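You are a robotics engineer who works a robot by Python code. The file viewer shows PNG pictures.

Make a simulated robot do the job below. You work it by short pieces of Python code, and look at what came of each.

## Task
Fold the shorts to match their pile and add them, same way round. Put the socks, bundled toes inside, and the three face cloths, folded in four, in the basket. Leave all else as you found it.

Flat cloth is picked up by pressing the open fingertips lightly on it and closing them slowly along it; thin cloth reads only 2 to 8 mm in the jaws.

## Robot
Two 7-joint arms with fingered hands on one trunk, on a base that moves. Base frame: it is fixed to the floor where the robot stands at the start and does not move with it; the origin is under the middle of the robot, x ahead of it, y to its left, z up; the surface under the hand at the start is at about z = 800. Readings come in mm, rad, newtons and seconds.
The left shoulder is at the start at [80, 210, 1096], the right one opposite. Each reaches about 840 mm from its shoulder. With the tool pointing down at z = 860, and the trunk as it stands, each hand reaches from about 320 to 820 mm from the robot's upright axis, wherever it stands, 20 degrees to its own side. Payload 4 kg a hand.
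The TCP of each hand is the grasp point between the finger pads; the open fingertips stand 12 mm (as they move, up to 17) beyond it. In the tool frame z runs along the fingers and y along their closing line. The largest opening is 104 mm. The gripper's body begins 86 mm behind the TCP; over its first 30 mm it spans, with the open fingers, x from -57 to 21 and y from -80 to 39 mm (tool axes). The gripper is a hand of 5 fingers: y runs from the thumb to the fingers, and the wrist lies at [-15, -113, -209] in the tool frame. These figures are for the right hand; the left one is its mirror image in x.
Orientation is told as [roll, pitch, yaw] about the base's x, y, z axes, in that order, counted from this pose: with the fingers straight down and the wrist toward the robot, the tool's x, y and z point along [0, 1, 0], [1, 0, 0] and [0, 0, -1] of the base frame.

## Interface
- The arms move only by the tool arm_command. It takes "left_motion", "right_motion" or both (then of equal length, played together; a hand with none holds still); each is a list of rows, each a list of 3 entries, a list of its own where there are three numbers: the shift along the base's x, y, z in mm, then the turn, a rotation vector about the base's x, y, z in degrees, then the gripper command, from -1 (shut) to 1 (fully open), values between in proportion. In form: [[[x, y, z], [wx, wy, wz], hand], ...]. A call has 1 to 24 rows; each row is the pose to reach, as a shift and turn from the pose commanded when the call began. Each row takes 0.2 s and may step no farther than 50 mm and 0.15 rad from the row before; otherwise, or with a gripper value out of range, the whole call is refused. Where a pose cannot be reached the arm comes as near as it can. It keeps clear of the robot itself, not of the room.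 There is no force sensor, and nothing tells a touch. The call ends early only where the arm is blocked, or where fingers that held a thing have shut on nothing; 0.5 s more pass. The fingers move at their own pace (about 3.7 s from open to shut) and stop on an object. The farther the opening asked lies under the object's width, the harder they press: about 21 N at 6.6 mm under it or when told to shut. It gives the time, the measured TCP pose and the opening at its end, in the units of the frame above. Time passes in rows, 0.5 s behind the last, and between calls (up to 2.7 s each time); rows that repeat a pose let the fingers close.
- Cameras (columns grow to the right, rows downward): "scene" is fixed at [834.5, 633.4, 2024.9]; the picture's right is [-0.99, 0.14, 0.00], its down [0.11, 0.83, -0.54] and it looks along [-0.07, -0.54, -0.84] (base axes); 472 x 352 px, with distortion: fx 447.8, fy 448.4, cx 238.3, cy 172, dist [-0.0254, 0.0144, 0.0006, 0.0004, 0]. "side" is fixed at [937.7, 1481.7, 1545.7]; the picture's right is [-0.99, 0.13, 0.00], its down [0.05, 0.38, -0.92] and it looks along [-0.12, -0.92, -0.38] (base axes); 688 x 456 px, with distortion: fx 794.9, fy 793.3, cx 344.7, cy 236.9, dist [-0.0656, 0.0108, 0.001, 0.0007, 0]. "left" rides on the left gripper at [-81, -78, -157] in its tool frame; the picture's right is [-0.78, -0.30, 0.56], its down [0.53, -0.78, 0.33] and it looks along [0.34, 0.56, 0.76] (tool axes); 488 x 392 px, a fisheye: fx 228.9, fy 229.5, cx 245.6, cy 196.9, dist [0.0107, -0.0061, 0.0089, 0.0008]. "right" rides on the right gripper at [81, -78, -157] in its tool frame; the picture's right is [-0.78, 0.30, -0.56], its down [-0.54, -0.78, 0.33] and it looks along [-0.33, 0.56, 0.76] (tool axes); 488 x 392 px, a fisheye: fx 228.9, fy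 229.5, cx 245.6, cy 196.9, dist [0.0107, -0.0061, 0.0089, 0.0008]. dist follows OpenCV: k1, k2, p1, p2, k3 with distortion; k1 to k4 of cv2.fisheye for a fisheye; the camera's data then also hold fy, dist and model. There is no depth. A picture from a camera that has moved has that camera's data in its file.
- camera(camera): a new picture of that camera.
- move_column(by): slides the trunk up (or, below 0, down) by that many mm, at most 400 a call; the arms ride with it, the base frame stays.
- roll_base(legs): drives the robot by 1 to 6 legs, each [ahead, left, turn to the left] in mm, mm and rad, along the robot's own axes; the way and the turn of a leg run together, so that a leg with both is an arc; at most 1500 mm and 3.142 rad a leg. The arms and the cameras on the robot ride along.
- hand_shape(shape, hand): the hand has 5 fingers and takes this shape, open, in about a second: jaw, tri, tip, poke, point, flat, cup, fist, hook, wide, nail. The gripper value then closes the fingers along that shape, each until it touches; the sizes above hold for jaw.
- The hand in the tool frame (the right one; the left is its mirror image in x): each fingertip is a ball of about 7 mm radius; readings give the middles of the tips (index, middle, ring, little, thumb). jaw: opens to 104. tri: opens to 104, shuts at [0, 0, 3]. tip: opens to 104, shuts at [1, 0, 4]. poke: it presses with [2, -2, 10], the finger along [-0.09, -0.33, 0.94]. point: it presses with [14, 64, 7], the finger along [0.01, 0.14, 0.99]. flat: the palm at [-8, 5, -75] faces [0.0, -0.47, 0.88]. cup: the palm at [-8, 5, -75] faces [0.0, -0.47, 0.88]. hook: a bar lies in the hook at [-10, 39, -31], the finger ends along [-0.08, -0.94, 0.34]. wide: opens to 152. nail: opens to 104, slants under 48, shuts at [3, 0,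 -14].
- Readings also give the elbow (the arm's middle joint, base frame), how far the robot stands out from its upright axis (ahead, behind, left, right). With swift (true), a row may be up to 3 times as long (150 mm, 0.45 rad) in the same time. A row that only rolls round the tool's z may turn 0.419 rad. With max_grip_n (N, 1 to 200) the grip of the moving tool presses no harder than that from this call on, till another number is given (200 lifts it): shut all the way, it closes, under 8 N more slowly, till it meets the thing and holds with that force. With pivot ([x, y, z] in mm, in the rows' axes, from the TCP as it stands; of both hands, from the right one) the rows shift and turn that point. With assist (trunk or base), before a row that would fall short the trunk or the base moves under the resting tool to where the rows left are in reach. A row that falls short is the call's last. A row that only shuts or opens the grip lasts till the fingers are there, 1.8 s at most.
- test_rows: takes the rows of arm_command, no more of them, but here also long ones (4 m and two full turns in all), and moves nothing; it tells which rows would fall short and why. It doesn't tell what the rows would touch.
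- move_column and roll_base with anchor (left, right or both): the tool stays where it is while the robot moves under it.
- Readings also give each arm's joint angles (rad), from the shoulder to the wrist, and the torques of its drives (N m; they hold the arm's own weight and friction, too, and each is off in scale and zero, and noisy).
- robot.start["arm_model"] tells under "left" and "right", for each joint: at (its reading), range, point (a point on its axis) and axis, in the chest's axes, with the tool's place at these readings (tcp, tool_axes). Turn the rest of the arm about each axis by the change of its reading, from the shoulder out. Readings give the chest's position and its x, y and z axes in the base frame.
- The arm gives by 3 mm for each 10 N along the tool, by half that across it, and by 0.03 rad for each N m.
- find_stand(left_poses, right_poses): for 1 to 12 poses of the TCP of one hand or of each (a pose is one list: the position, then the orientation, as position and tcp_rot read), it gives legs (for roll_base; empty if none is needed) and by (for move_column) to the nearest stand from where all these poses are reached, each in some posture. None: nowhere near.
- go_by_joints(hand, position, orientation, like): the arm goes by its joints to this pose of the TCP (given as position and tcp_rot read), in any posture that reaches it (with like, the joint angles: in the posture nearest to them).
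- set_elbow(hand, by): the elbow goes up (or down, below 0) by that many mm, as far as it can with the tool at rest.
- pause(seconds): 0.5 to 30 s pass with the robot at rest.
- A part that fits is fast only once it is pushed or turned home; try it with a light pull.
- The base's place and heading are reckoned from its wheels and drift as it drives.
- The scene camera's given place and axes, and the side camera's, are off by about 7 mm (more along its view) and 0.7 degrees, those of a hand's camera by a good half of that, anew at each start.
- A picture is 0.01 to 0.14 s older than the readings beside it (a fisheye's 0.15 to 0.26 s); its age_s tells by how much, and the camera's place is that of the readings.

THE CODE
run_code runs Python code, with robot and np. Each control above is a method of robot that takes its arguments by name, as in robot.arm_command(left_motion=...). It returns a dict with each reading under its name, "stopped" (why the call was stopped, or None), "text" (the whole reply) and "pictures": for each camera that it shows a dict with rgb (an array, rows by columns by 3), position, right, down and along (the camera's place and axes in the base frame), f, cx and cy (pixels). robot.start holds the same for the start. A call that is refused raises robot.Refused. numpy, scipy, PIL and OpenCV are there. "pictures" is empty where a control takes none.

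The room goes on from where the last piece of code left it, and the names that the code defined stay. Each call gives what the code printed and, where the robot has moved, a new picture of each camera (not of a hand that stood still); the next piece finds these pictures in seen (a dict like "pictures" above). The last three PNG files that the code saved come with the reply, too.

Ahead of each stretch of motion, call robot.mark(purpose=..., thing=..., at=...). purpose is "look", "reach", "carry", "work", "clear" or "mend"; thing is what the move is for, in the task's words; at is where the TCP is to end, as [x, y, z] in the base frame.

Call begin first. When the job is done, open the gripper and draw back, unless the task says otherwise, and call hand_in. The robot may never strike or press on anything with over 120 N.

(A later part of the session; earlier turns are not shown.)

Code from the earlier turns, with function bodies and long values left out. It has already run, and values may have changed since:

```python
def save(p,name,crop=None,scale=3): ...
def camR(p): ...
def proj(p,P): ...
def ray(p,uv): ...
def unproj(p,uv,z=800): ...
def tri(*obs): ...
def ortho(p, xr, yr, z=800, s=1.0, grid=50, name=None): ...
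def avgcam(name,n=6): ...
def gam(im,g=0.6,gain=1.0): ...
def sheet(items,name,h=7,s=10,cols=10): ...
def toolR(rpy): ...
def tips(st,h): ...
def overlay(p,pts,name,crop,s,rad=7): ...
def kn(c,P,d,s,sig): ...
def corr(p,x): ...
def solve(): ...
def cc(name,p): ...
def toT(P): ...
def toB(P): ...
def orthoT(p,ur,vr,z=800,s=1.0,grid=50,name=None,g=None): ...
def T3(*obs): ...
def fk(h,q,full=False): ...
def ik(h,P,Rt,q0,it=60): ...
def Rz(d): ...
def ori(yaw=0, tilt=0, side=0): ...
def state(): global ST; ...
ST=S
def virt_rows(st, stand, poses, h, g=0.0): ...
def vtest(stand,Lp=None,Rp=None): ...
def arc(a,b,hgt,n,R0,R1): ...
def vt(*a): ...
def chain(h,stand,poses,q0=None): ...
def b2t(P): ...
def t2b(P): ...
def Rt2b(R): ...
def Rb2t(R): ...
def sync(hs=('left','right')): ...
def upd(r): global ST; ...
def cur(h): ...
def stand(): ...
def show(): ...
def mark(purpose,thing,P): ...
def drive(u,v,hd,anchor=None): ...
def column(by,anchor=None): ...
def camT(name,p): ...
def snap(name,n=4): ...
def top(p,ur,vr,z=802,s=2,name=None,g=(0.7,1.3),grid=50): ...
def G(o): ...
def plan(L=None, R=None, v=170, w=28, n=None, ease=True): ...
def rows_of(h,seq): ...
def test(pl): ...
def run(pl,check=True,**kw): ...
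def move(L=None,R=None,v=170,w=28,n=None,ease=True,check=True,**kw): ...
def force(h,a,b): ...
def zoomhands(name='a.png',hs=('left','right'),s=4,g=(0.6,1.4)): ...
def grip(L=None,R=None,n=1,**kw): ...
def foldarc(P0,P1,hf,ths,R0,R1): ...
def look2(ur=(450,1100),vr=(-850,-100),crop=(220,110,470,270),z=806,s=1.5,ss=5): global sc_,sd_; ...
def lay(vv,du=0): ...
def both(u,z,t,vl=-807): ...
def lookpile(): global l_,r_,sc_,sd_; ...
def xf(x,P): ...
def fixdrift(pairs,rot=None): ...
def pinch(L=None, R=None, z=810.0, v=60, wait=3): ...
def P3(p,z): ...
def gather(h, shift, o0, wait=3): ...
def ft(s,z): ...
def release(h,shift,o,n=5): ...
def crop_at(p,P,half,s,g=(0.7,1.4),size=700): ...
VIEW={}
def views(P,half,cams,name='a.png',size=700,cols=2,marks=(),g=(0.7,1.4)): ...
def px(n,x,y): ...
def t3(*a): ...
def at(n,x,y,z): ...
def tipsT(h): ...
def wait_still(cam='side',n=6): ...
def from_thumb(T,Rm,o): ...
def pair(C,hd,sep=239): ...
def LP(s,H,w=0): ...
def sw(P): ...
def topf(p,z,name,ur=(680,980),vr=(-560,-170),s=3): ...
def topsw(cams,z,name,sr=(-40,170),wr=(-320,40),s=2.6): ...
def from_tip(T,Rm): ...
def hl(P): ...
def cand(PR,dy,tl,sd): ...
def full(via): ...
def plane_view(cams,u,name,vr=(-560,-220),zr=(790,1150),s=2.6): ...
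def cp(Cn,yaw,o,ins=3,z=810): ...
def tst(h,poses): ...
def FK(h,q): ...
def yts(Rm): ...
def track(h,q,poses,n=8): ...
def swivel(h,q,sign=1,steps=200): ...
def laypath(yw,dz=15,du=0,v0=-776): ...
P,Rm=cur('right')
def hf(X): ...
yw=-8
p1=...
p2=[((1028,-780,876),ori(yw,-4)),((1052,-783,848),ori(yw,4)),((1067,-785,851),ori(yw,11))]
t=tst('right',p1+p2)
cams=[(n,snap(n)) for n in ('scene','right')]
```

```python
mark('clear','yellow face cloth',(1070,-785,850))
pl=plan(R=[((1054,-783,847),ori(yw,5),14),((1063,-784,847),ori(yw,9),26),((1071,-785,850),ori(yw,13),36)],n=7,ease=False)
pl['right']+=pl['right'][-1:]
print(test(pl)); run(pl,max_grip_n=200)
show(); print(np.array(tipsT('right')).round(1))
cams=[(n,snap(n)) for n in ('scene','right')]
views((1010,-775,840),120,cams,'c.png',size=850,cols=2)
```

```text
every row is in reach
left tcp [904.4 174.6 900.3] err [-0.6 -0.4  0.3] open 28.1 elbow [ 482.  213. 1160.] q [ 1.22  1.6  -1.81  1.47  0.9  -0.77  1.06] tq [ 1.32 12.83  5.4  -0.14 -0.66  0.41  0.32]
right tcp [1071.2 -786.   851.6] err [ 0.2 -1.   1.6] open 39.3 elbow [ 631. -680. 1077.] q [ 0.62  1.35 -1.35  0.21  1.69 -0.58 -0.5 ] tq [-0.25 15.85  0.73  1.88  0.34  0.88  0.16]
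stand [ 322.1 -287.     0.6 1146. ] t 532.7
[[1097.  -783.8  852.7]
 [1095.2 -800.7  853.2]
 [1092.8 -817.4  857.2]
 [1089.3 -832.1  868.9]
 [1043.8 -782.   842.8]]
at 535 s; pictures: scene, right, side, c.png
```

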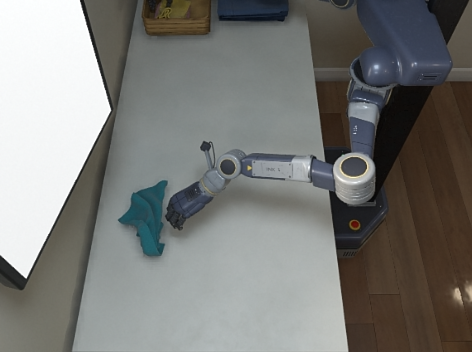

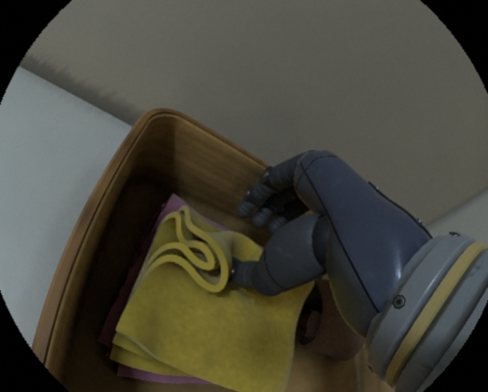

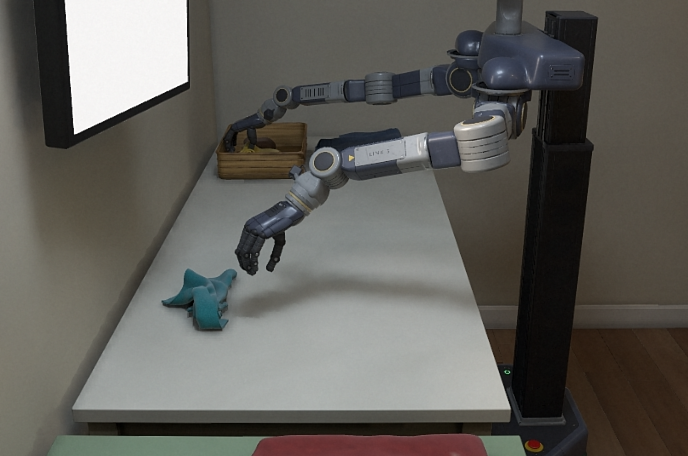

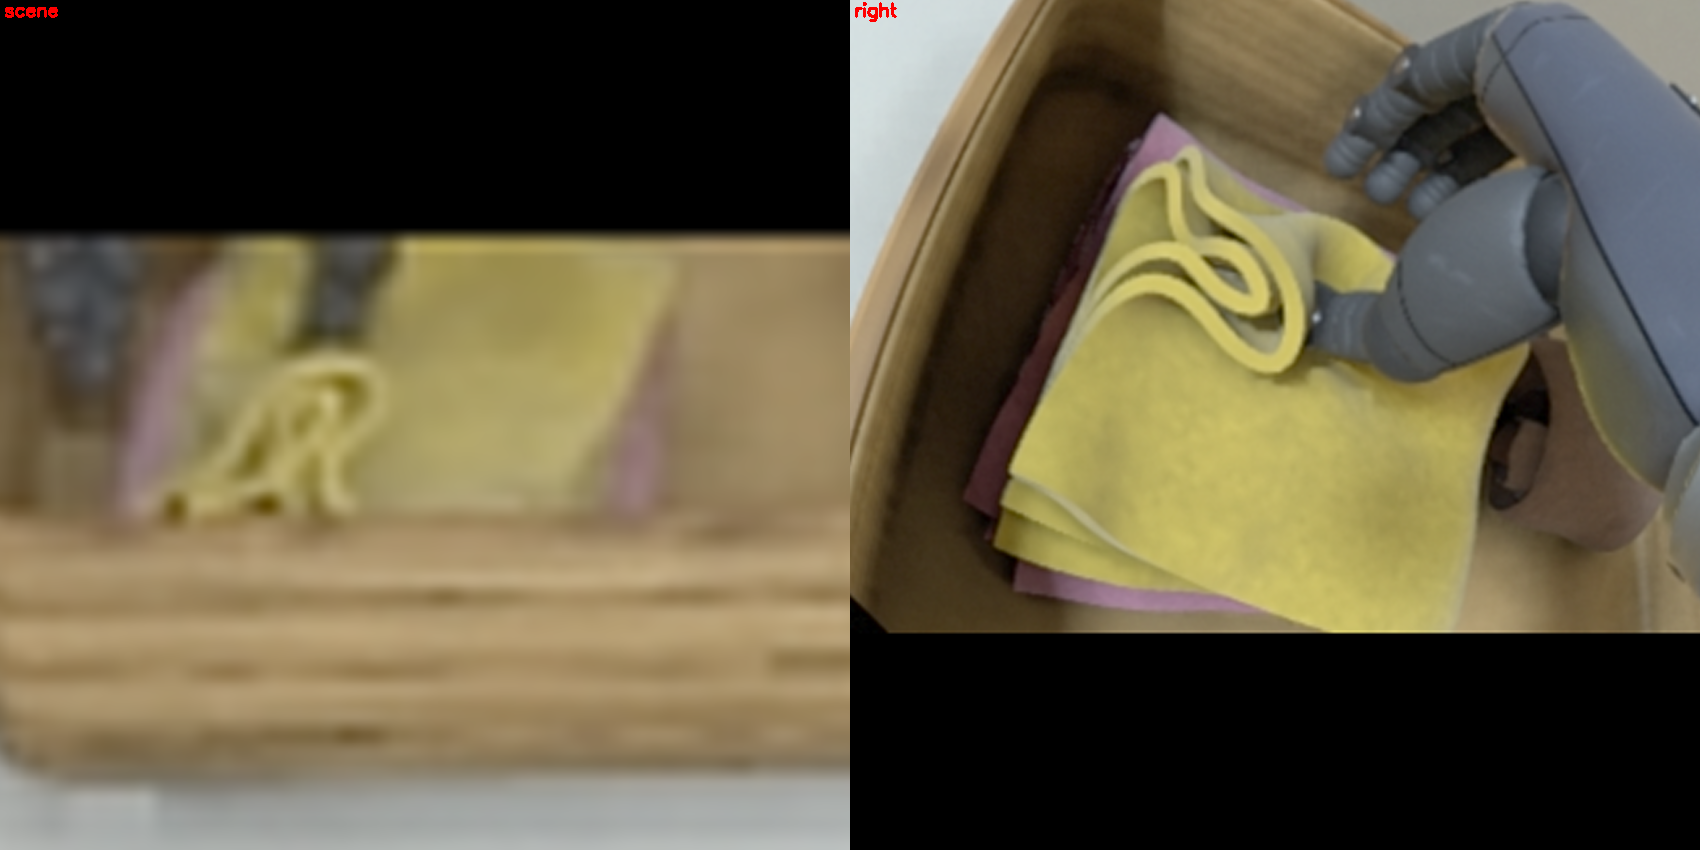

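```python
for a in ([('right',1275,372),('scene',385,385)],[('right',1190,150),('scene',168,505)],[('right',1285,265),('scene',300,358)],[('right',1160,285),('scene',322,480)]): print(t3(*a))
for p in ((1010,470),(1003,502),(996,548),(1015,590),(965,497)): print(at('right',*p,832),at('right',*p,822))
views((1030,-765,850),70,cams+[('side',snap('side'))],'c.png',size=660,cols=3)
```

```text
(array([1016.2, -759.2,  865. ]), [0.2, 0.2])
(array([1072.7, -729.8,  852. ]), [1.4, 1.4])
(array([1035.2, -749.7,  880.7]), [0.1, 0.1])
(array([1030.7, -730.1,  858. ]), [0.1, 0.1])
[ 981.7 -711.2  832. ] [ 982.1 -712.4  822. ]
[ 973.8 -711.2  832. ] [ 973.7 -712.4  822. ]
[ 962.7 -711.8  832. ] [ 961.8 -713.   822. ]
[ 954.  -717.8  832. ] [ 952.6 -719.4  822. ]
[ 972.2 -702.5  832. ] [ 972.  -703.1  822. ]
at 535 s; pictures: c.png
```

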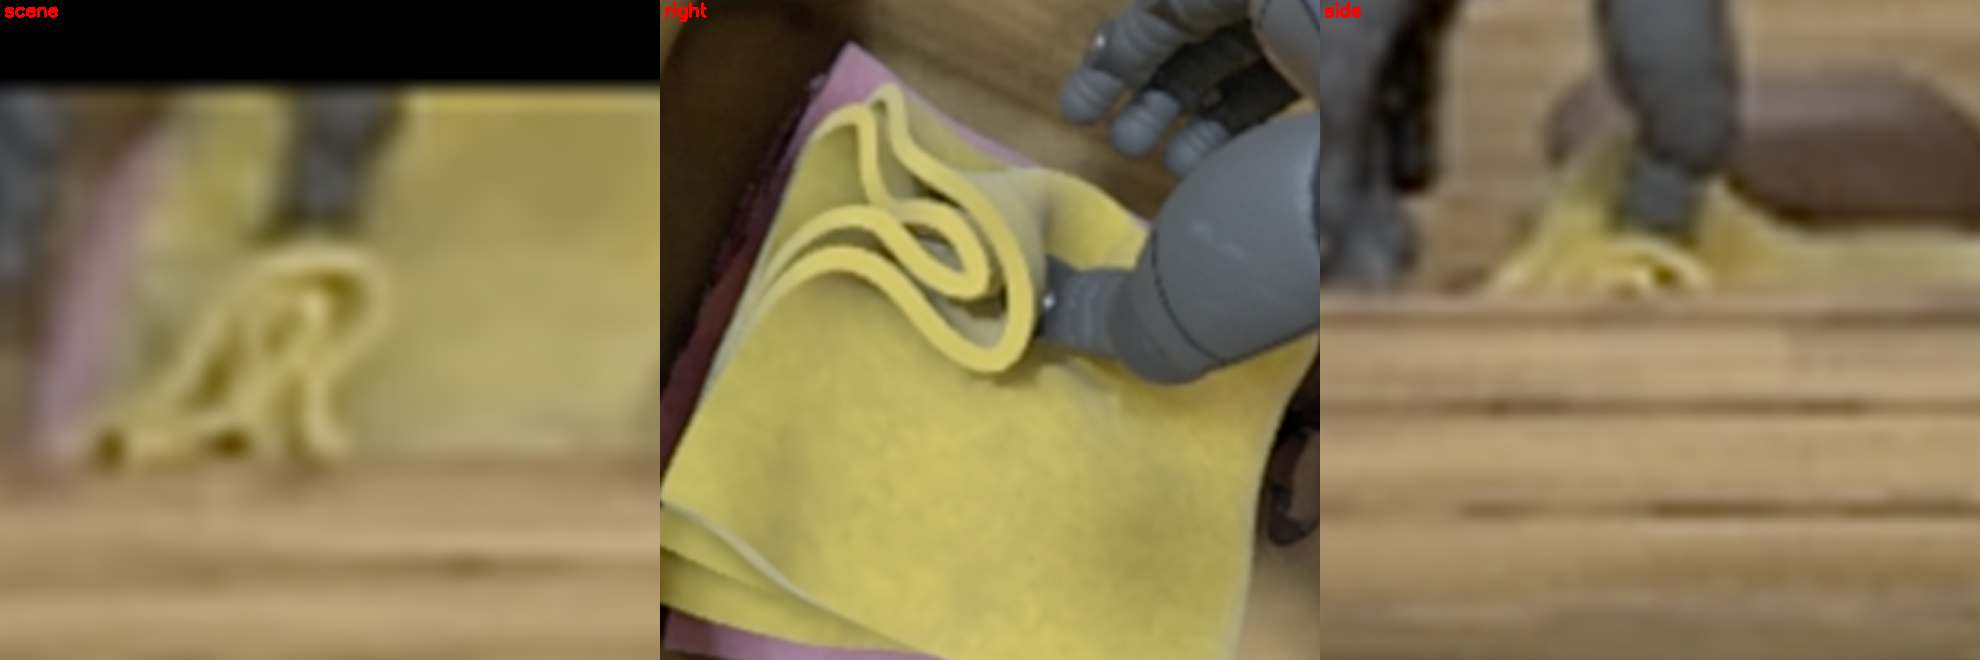

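```python
Rs=ori(0,22)
w1=[((1066,-792,880),ori(-7,14),30),((1030,-785,905),ori(-4,18),16),((992,-765,885),ori(-1,21),4),((985,-757,860),Rs,2)]
w2=[((1020,-752,859),Rs,2),((1060,-745,858),ori(0,24),2),((1094,-741,857),ori(-2,27),2)]
t=tst('right',[(a,b) for a,b,c in w1+w2]); print(t)
if 'every row' in t:
    mark('mend','yellow face cloth',w2[-1][0])
    move(R=w1,v=110); show()
    cams=[(n,snap(n)) for n in ('scene','right')]
    views((1030,-765,850),100,cams,'c.png',size=850,cols=2)
```

```text
every row is in reach
left tcp [904.6 174.3 900.3] err [-0.4 -0.7  0.3] open 28.1 elbow [ 483.  213. 1160.] q [ 1.21  1.6  -1.82  1.47  0.9  -0.77  1.06] tq [ 1.46 12.95  5.35 -0.32 -0.67  0.41  0.28]
right tcp [ 985.1 -757.9  859.4] err [ 0.1 -0.9 -0.6] open 0.0 elbow [ 502. -766. 1060.] q [ 1.16  1.27 -1.6   1.04  1.52 -0.37 -0.23] tq [-0.01 14.47  5.02  1.27  0.2   1.23  0.14]
stand [ 322.1 -287.     0.6 1146.8] t 536.6
at 541 s; pictures: scene, right, side, c.png
```

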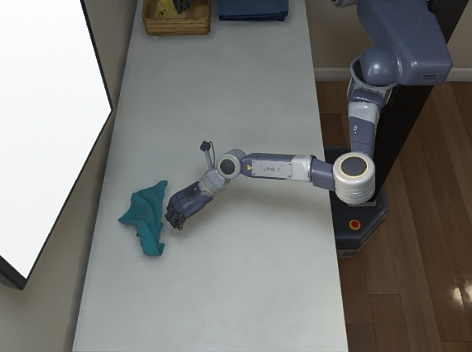

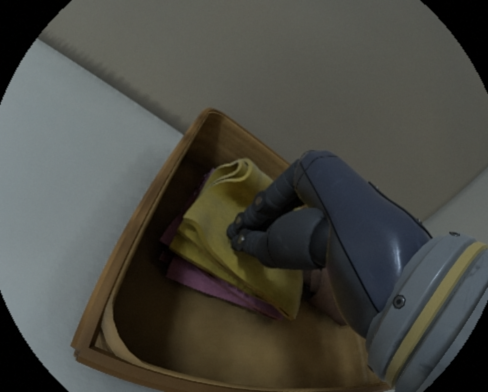

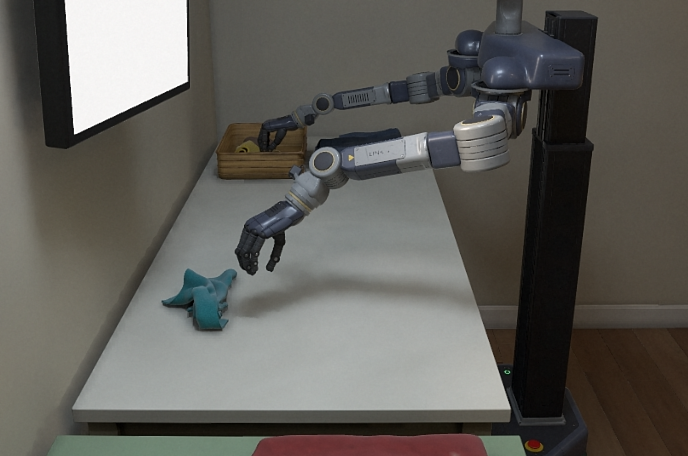

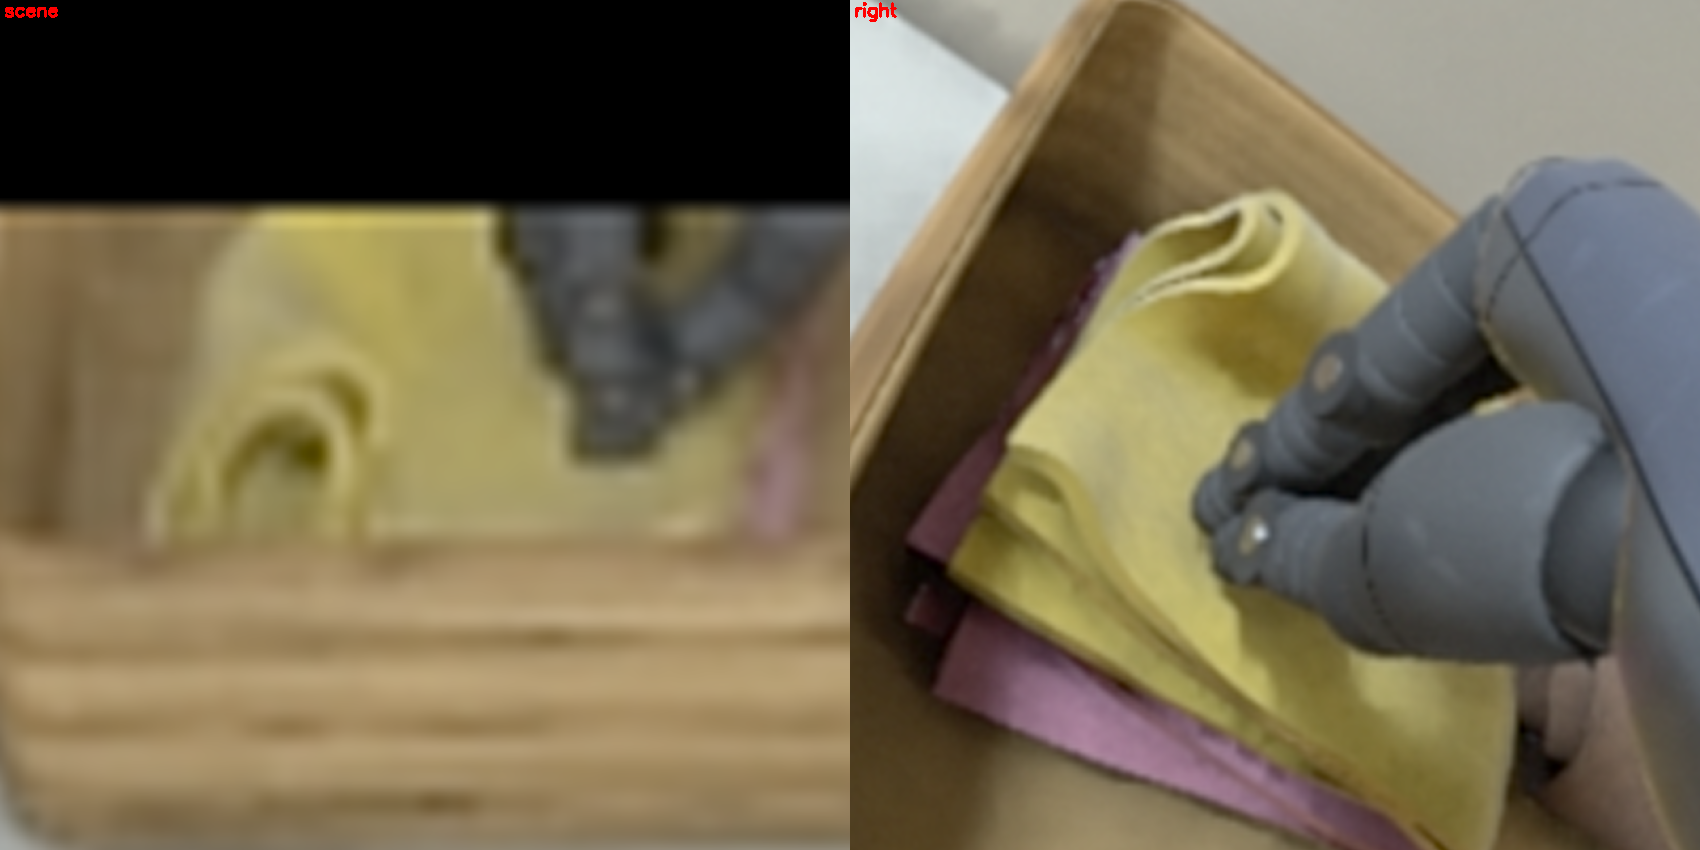

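```python
mark('mend','yellow face cloth',(1094,-738,857))
move(R=[((1020,-748,861),Rs,2),((1060,-740,859),ori(0,24),2),((1093,-738,856),ori(-2,27),2)],v=60); show()
cams=[(n,snap(n)) for n in ('scene','right')]
views((1040,-765,845),100,cams,'c.png',size=850,cols=2)
```

```text
left tcp [904.7 174.6 900.1] err [-0.3 -0.4  0.1] open 28.1 elbow [ 482.  213. 1160.] q [ 1.22  1.6  -1.81  1.48  0.91 -0.77  1.06] tq [ 1.61 12.97  5.49 -0.33 -0.67  0.43  0.28]
right tcp [1092.8 -738.9  855.9] err [-0.2 -0.9 -0.1] open 0.0 elbow [ 601. -696. 1039.] q [ 0.73  1.23 -1.3   0.5   1.75 -0.33 -0.64] tq [ 0.23 16.56  2.24  3.01  0.25  1.18  0.13]
stand [ 322.1 -287.     0.6 1145.5] t 544.9
at 545 s; pictures: scene, right, side, c.png
```

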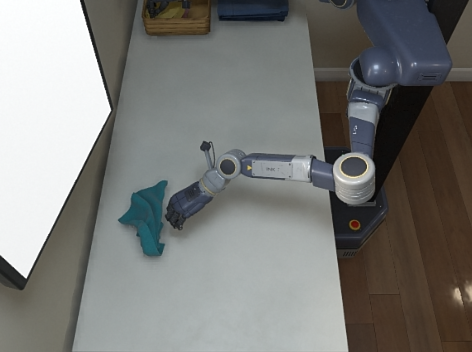

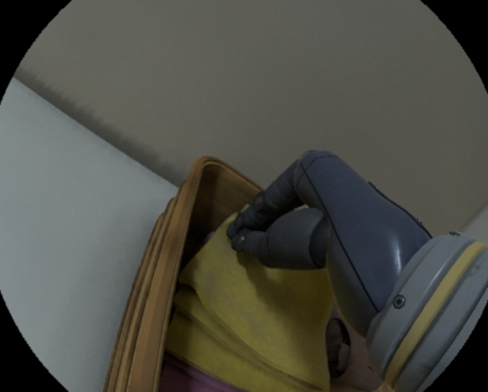

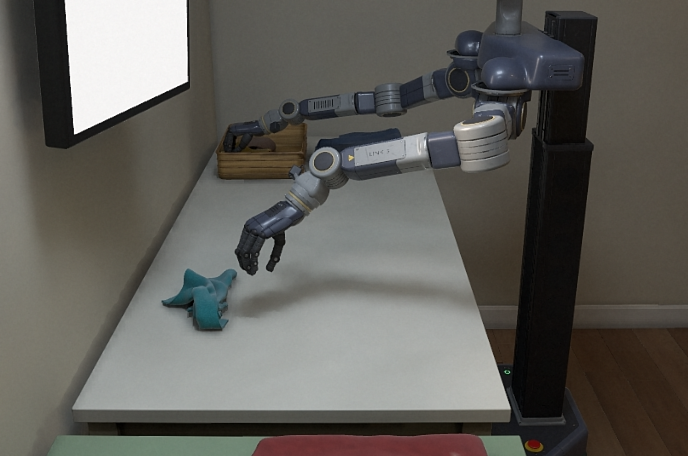

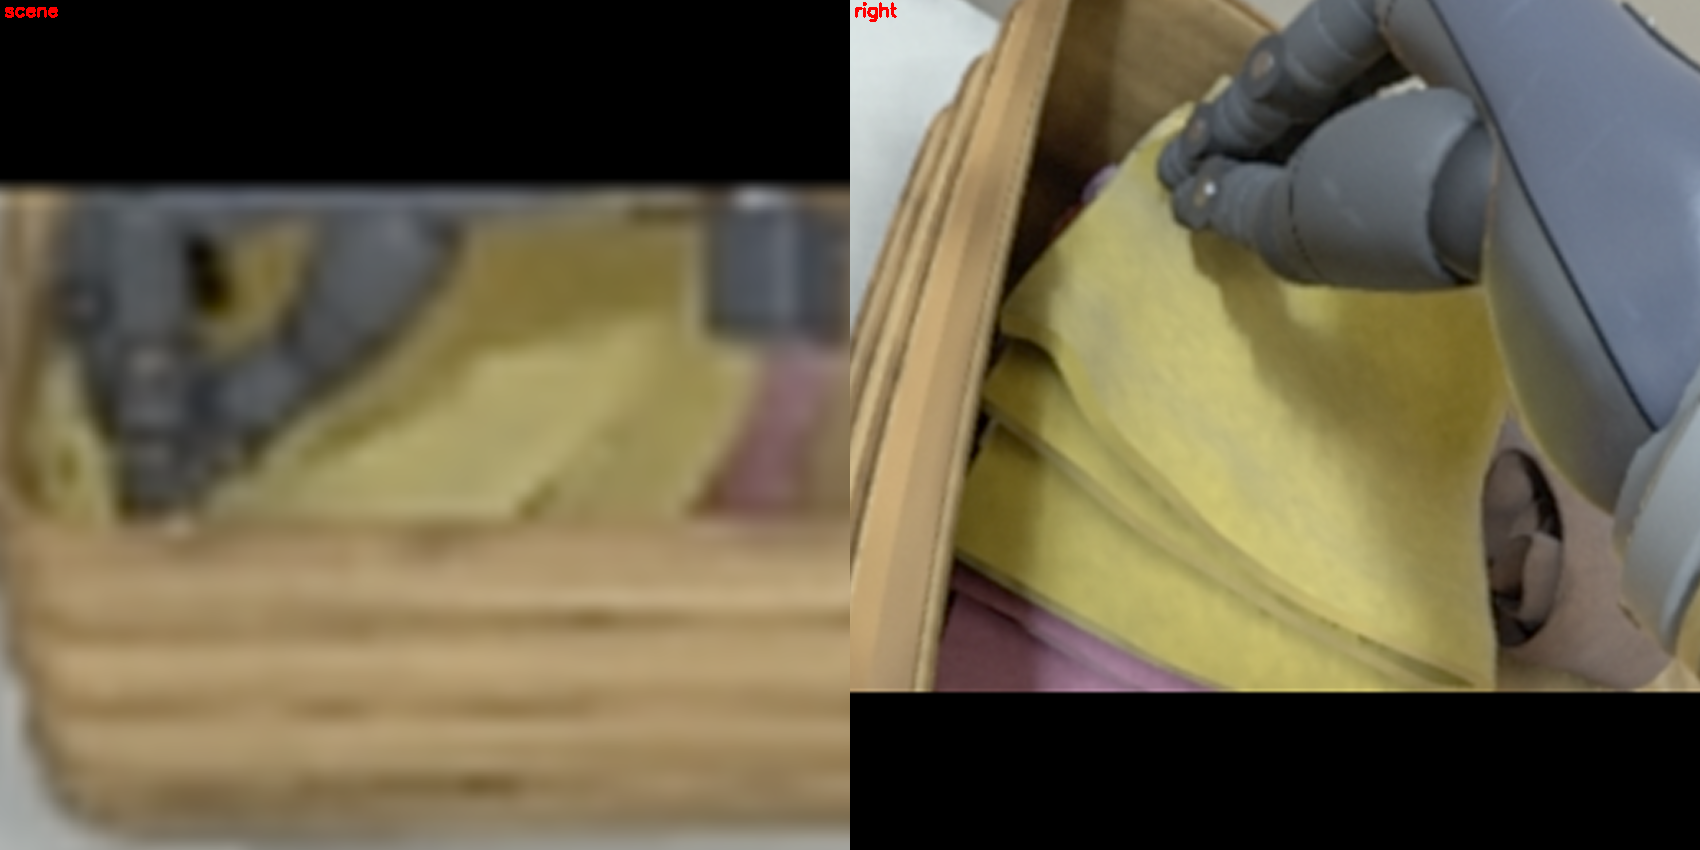

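```python
mark('mend','yellow face cloth',(1020,-760,915))
move(R=[((1088,-742,885),ori(-2,24),6),((1055,-765,915),ori(-8,16),18),((1025,-775,915),ori(-15,10),28)],v=100); show()
cams=[(n,snap(n)) for n in ('scene','right','side')]
views((1030,-765,845),110,cams[:2],'c.png',size=850,cols=2)
top(cams[1][1],(900,1130),(-900,-670),z=838,s=4,name='d.png',grid=20);
```

```text
left tcp [904.6 174.4 900.1] err [-0.4 -0.6  0.1] open 28.1 elbow [ 483.  213. 1161.] q [ 1.22  1.59 -1.82  1.47  0.9  -0.76  1.06] tq [ 1.55 13.32  5.45 -0.42 -0.65  0.43  0.27]
right tcp [1024.7 -776.4  914.7] err [-0.3 -1.4 -0.3] open 27.4 elbow [ 577. -741. 1141.] q [ 0.9   1.53 -1.71  0.79  1.44 -0.64  0.27] tq [-0.02 16.45  3.7  -0.69 -0.06  1.07  0.1 ]
stand [ 322.1 -287.     0.6 1148.9] t 546.7
at 547 s; pictures: scene, right, side, c.png, d.png
```

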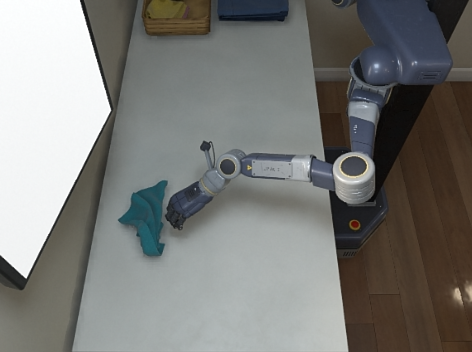

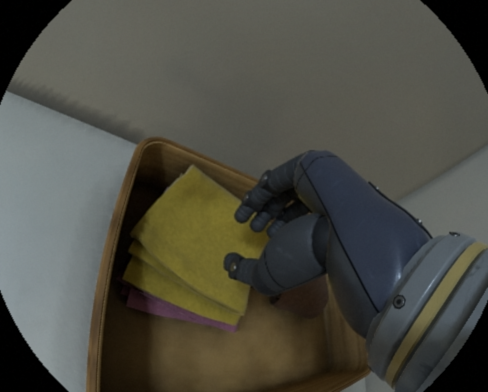

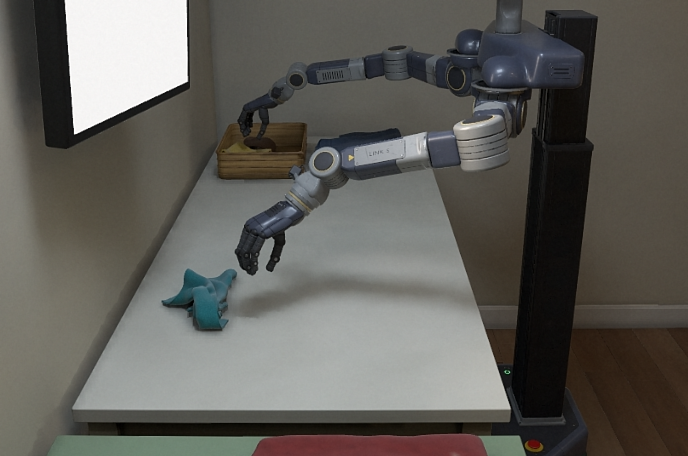

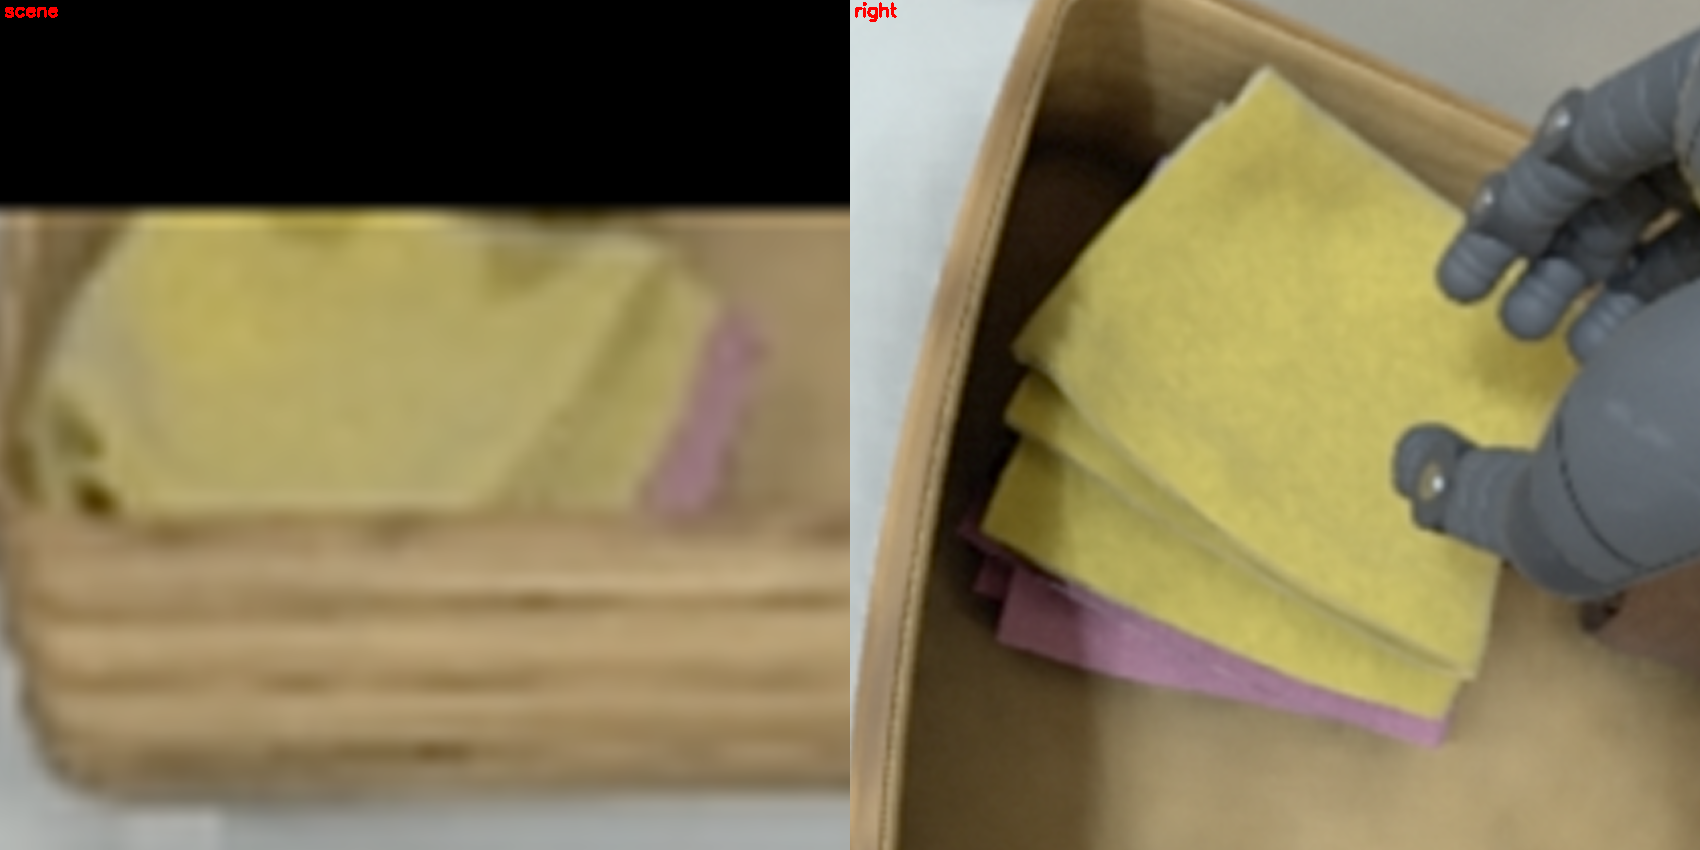

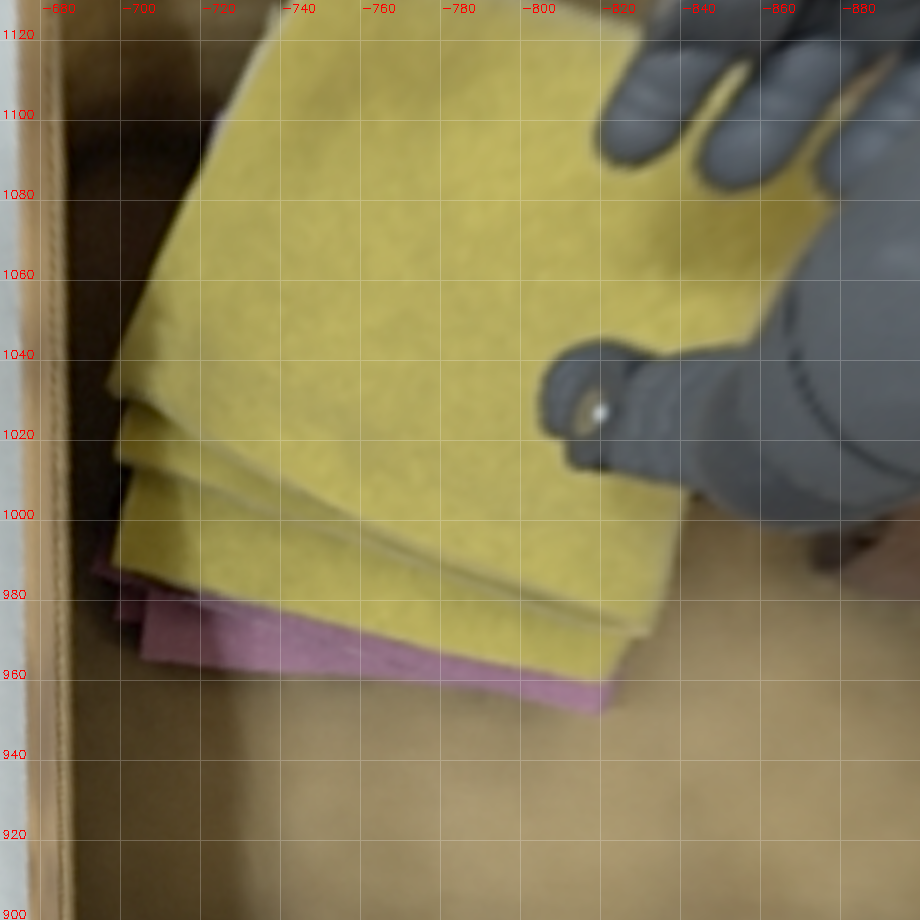

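```python
rA=cams[1][1]
Ri=ori(-8,24); oi=26
Ti=np.array([980,-722,868.]); Pi=from_thumb(Ti,Ri,oi); print(Pi)
mark('mend','yellow face cloth',Pi+[40,-5,-18])
move(R=[(Pi+[4,-10,22],ori(-10,19),oi),(Pi,Ri,oi)],v=90); show()
rB=snap('right',8)
views((1020,-735,845),55,[('A',rA),('B',rB)],'c.png',size=900,cols=2,g=(0.6,1.5))
```

```text
[ 997.79 -724.5   879.28]
left tcp [904.7 174.4 900.2] err [-0.3 -0.6  0.2] open 28.1 elbow [ 483.  213. 1160.] q [ 1.22  1.6  -1.82  1.47  0.9  -0.77  1.06] tq [ 1.53 12.63  5.49 -0.37 -0.7   0.42  0.29]
right tcp [ 997.7 -724.9  879.5] err [-0.1 -0.4  0.2] open 26.7 elbow [ 518. -769. 1094.] q [ 1.12  1.38 -1.75  1.2   0.77 -0.36  0.79] tq [ 1.11 13.63  5.22  0.44 -0.14  1.    0.06]
stand [ 322.1 -287.     0.6 1146.5] t 548.3
at 548 s; pictures: scene, right, side, c.png
```

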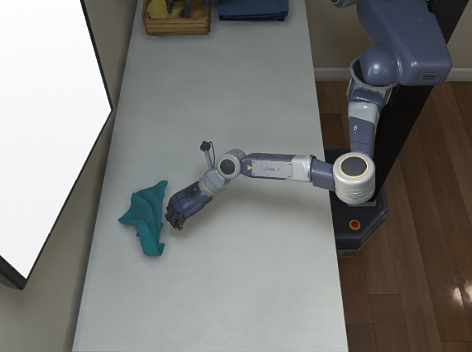

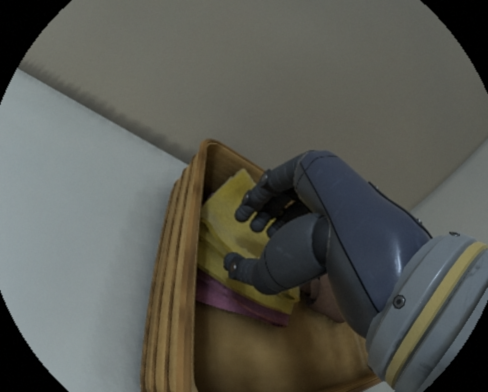

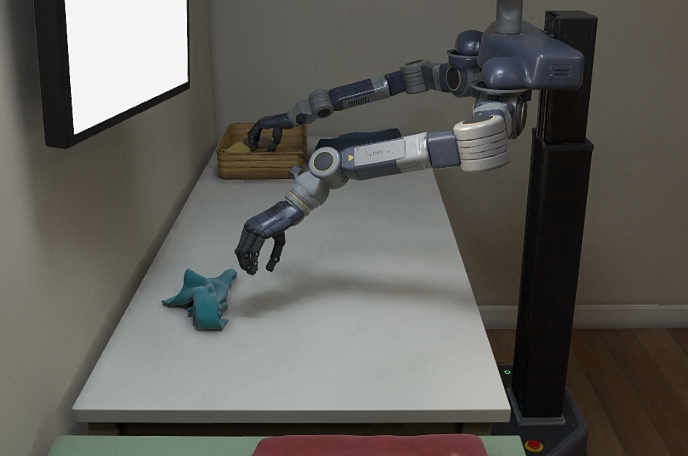

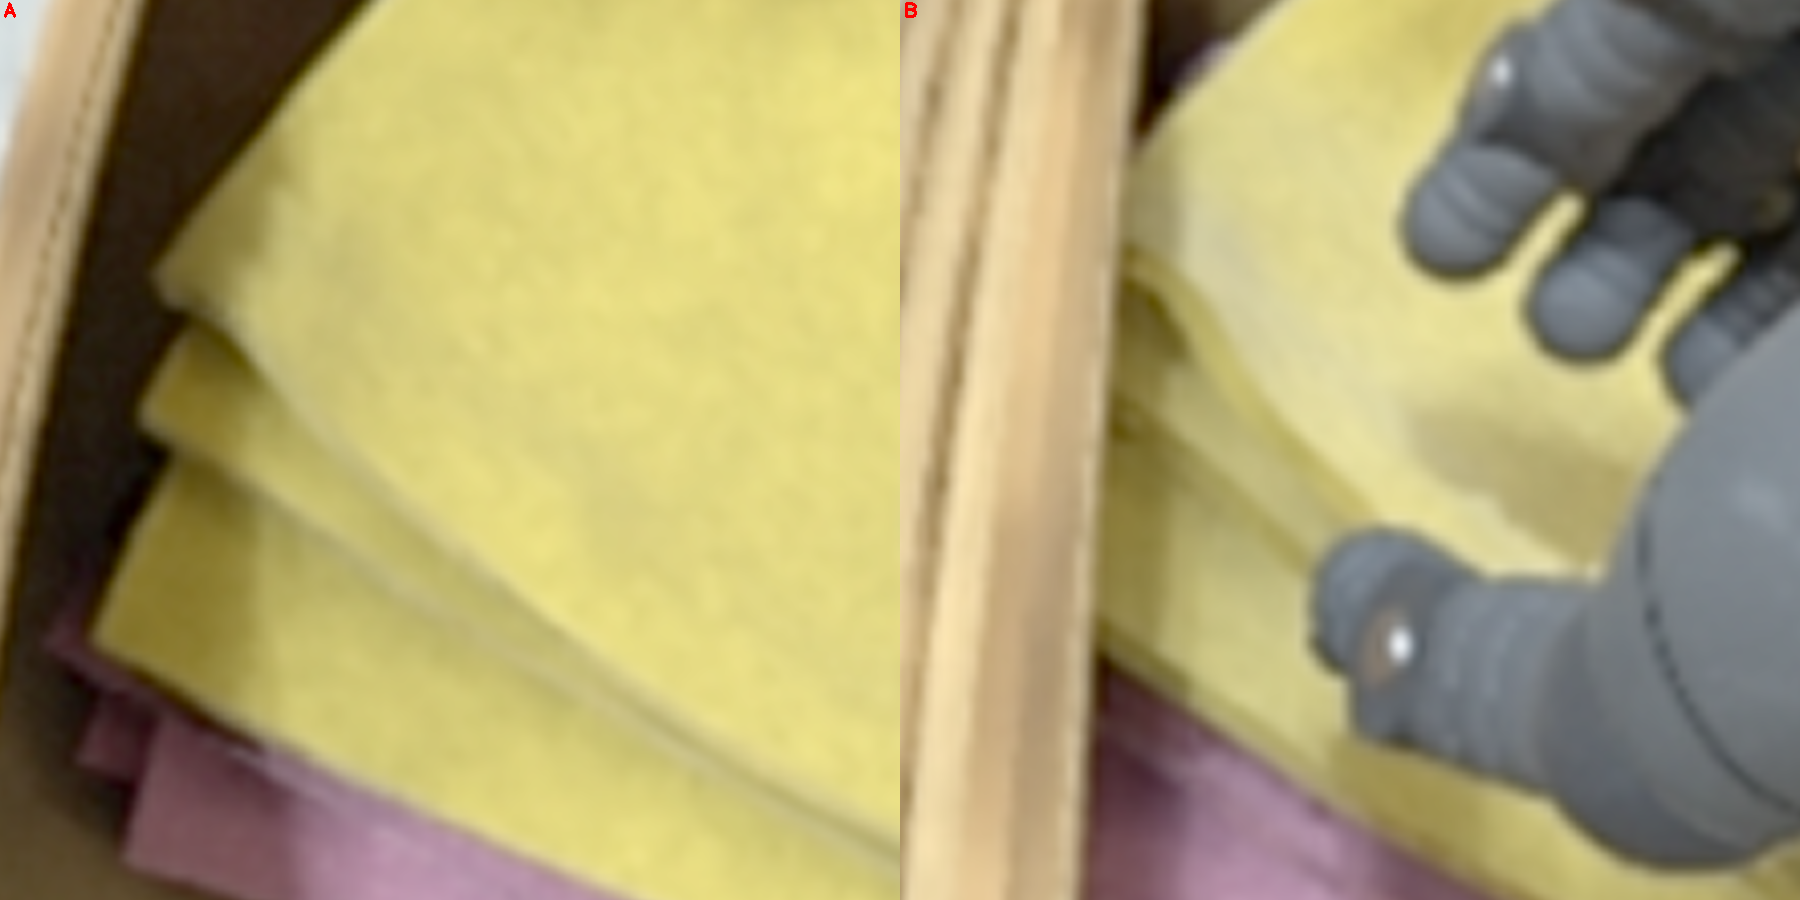

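```python
def edge3(na,pa,nb,pb):
    pb=np.array(pb,float); t=np.r_[0,np.cumsum(np.linalg.norm(np.diff(pb,axis=0),axis=1))]; tt=np.linspace(0,t[-1],300)
    cb=np.c_[np.interp(tt,t,pb[:,0]),np.interp(tt,t,pb[:,1])]
    cam,M,off=VIEW[nb]; out=[]
    for a in pa:
        zs=np.arange(815,880,0.25); X=np.array([unproj(*px(na,*a),z) for z in zs]); uv=proj(cam,X); c=(np.c_[uv,np.ones(len(uv))]@M.T)[:,:2]+off
        d=np.linalg.norm(c[:,None]-cb[None],axis=2).min(1); i=d.argmin(); out.append((X[i].round(1).tolist(),round(d[i],1)))
    return out
print('top',edge3('A',[(190,305),(240,340),(290,400),(350,465),(450,550)],'B',[(1120,238),(1160,255),(1205,310),(1260,400),(1320,460),(1400,530),(1450,570)]))
print('2nd',edge3('A',[(170,435),(240,472),(330,525),(400,570)],'B',[(1115,375),(1160,412),(1230,480),(1310,550)]))
print('3rd',edge3('A',[(150,665),(260,725),(400,790),(520,840)],'B',[(1100,620),(1180,675),(1290,755),(1400,825),(1500,885)]))
```

```text
top [([1023.9, -699.3, 857.0], np.float64(0.4)), ([1022.3, -705.9, 855.2], np.float64(0.7)), ([1017.9, -713.2, 853.0], np.float64(0.4)), ([1012.9, -721.6, 851.5], np.float64(0.6)), ([1005.9, -734.6, 851.8], np.float64(0.8))]
2nd [([1011.4, -701.1, 849.2], np.float64(0.6)), ([1010.2, -710.1, 846.8], np.float64(0.2)), ([1007.8, -722.2, 843.5], np.float64(0.3)), ([1004.9, -731.7, 842.0], np.float64(5.7))]
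3rd [([987.5, -704.7, 840.0], np.float64(11.9)), ([983.9, -718.3, 838.8], np.float64(0.3)), ([980.1, -736.5, 835.8], np.float64(0.5)), ([976.9, -752.5, 834.0], np.float64(0.7))]
at 548 s; pictures: none, as the robot has not moved
```

```python
Ri=ori(-8,30); oi=32
Ts=[(984,-732,856),(990,-733,839),(1000,-734.5,839),(1013,-736,843),(1021,-737,847)]
ws=[(from_thumb(T,Ri,oi),Ri,oi) for T in Ts]
mark('mend','yellow face cloth',ws[-1][0])
s0=dict(ST)
move(R=ws,v=40); show(); print(np.array(tipsT('right')).round(1),force('right',s0,ST).round(1))
rB=snap('right',8); sc=snap('scene')
views((1020,-745,850),65,[('right',rB),('scene',sc)],'c.png',size=900,cols=2,g=(0.6,1.5))
```

```text
left tcp [904.6 174.4 900.2] err [-0.4 -0.6  0.2] open 28.1 elbow [ 482.  213. 1160.] q [ 1.22  1.6  -1.82  1.47  0.9  -0.77  1.06] tq [ 1.43 13.21  5.5  -0.38 -0.65  0.42  0.29]
right tcp [1040.4 -740.1  861.7] err [ 0.3 -0.5  0.1] open 31.4 elbow [ 544. -747. 1061.] q [ 1.    1.28 -1.69  0.96  0.64 -0.19  0.8 ] tq [ 0.04 14.95  4.92  1.32 -0.19  0.93  0.14]
stand [ 322.1 -287.     0.6 1146.4] t 550.7
[[1062.7 -737.3  869.6]
 [1060.5 -754.4  869.4]
 [1057.4 -770.1  873.9]
 [1049.5 -784.9  885. ]
 [1021.6 -737.6  846.9]] [ 0.1 -1.3 -1.7]
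at 551 s; pictures: scene, right, side, c.png
```

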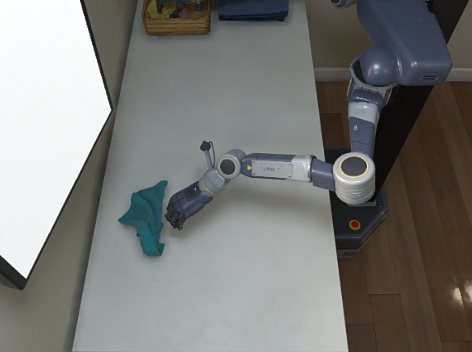

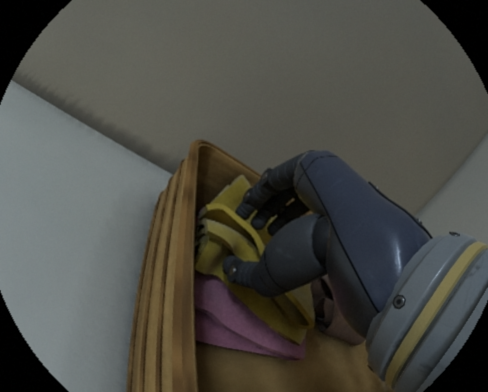

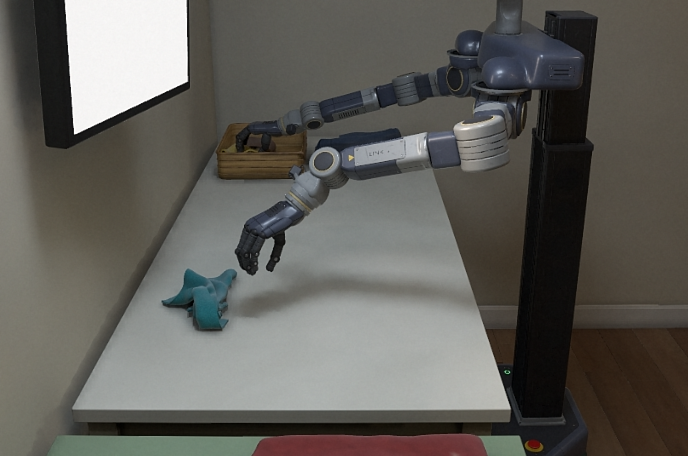

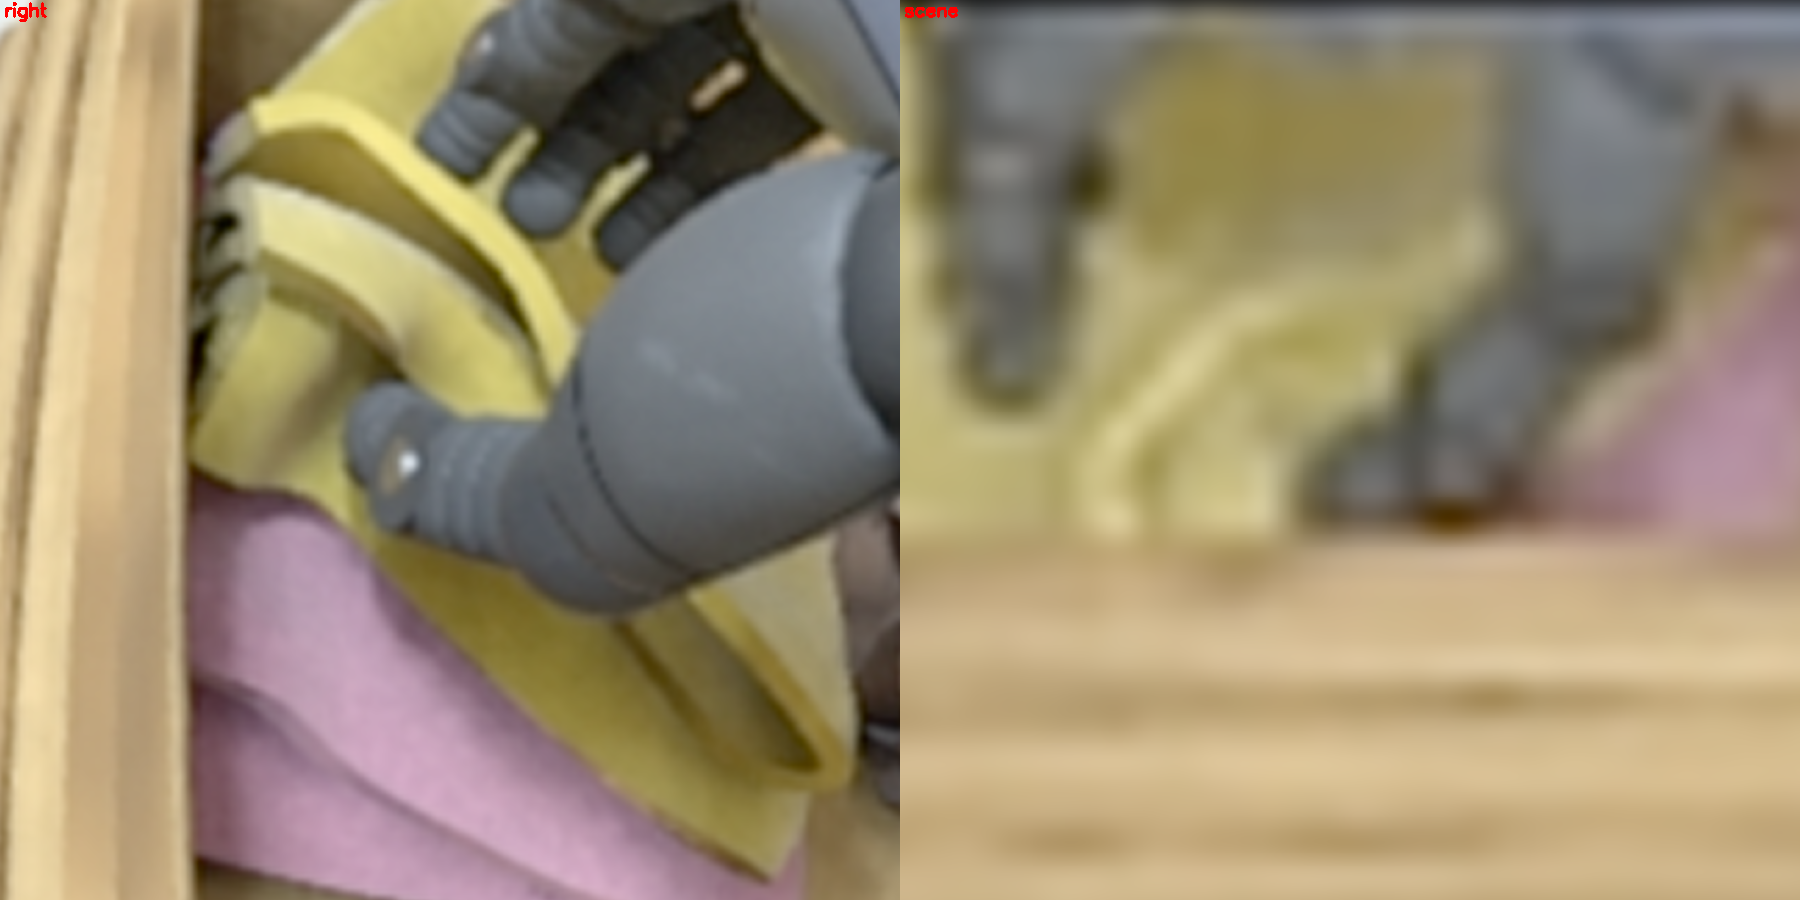

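```python
Tb=[(1013,-736,841),(1000,-734.5,838),(988,-733,838)]
wb=[(from_thumb(T,Ri,oi),Ri,oi) for T in Tb]
mark('mend','yellow face cloth',wb[-1][0])
move(R=wb,v=35); show(); print(np.array(tipsT('right')).round(1)[4])
rC=snap('right',8); sc=snap('scene')
views((1010,-765,840),100,[('right',rC),('scene',sc)],'c.png',size=900,cols=2,g=(0.6,1.5))
```

```text
left tcp [904.6 174.5 900.2] err [-0.4 -0.5  0.2] open 28.1 elbow [ 483.  213. 1160.] q [ 1.22  1.6  -1.82  1.47  0.9  -0.77  1.06] tq [ 1.45 13.03  5.38 -0.46 -0.65  0.41  0.28]
right tcp [1007.1 -736.   852.8] err [-0.  -0.3  0.2] open 31.4 elbow [ 509. -756. 1039.] q [ 1.13  1.2  -1.65  1.11  0.49 -0.25  0.83] tq [ 0.84 13.19  4.85  2.07 -0.15  0.97  0.11]
stand [ 322.1 -287.     0.6 1146.2] t 552.7
[ 988.3 -733.4  838. ]
at 553 s; pictures: scene, right, side, c.png
```

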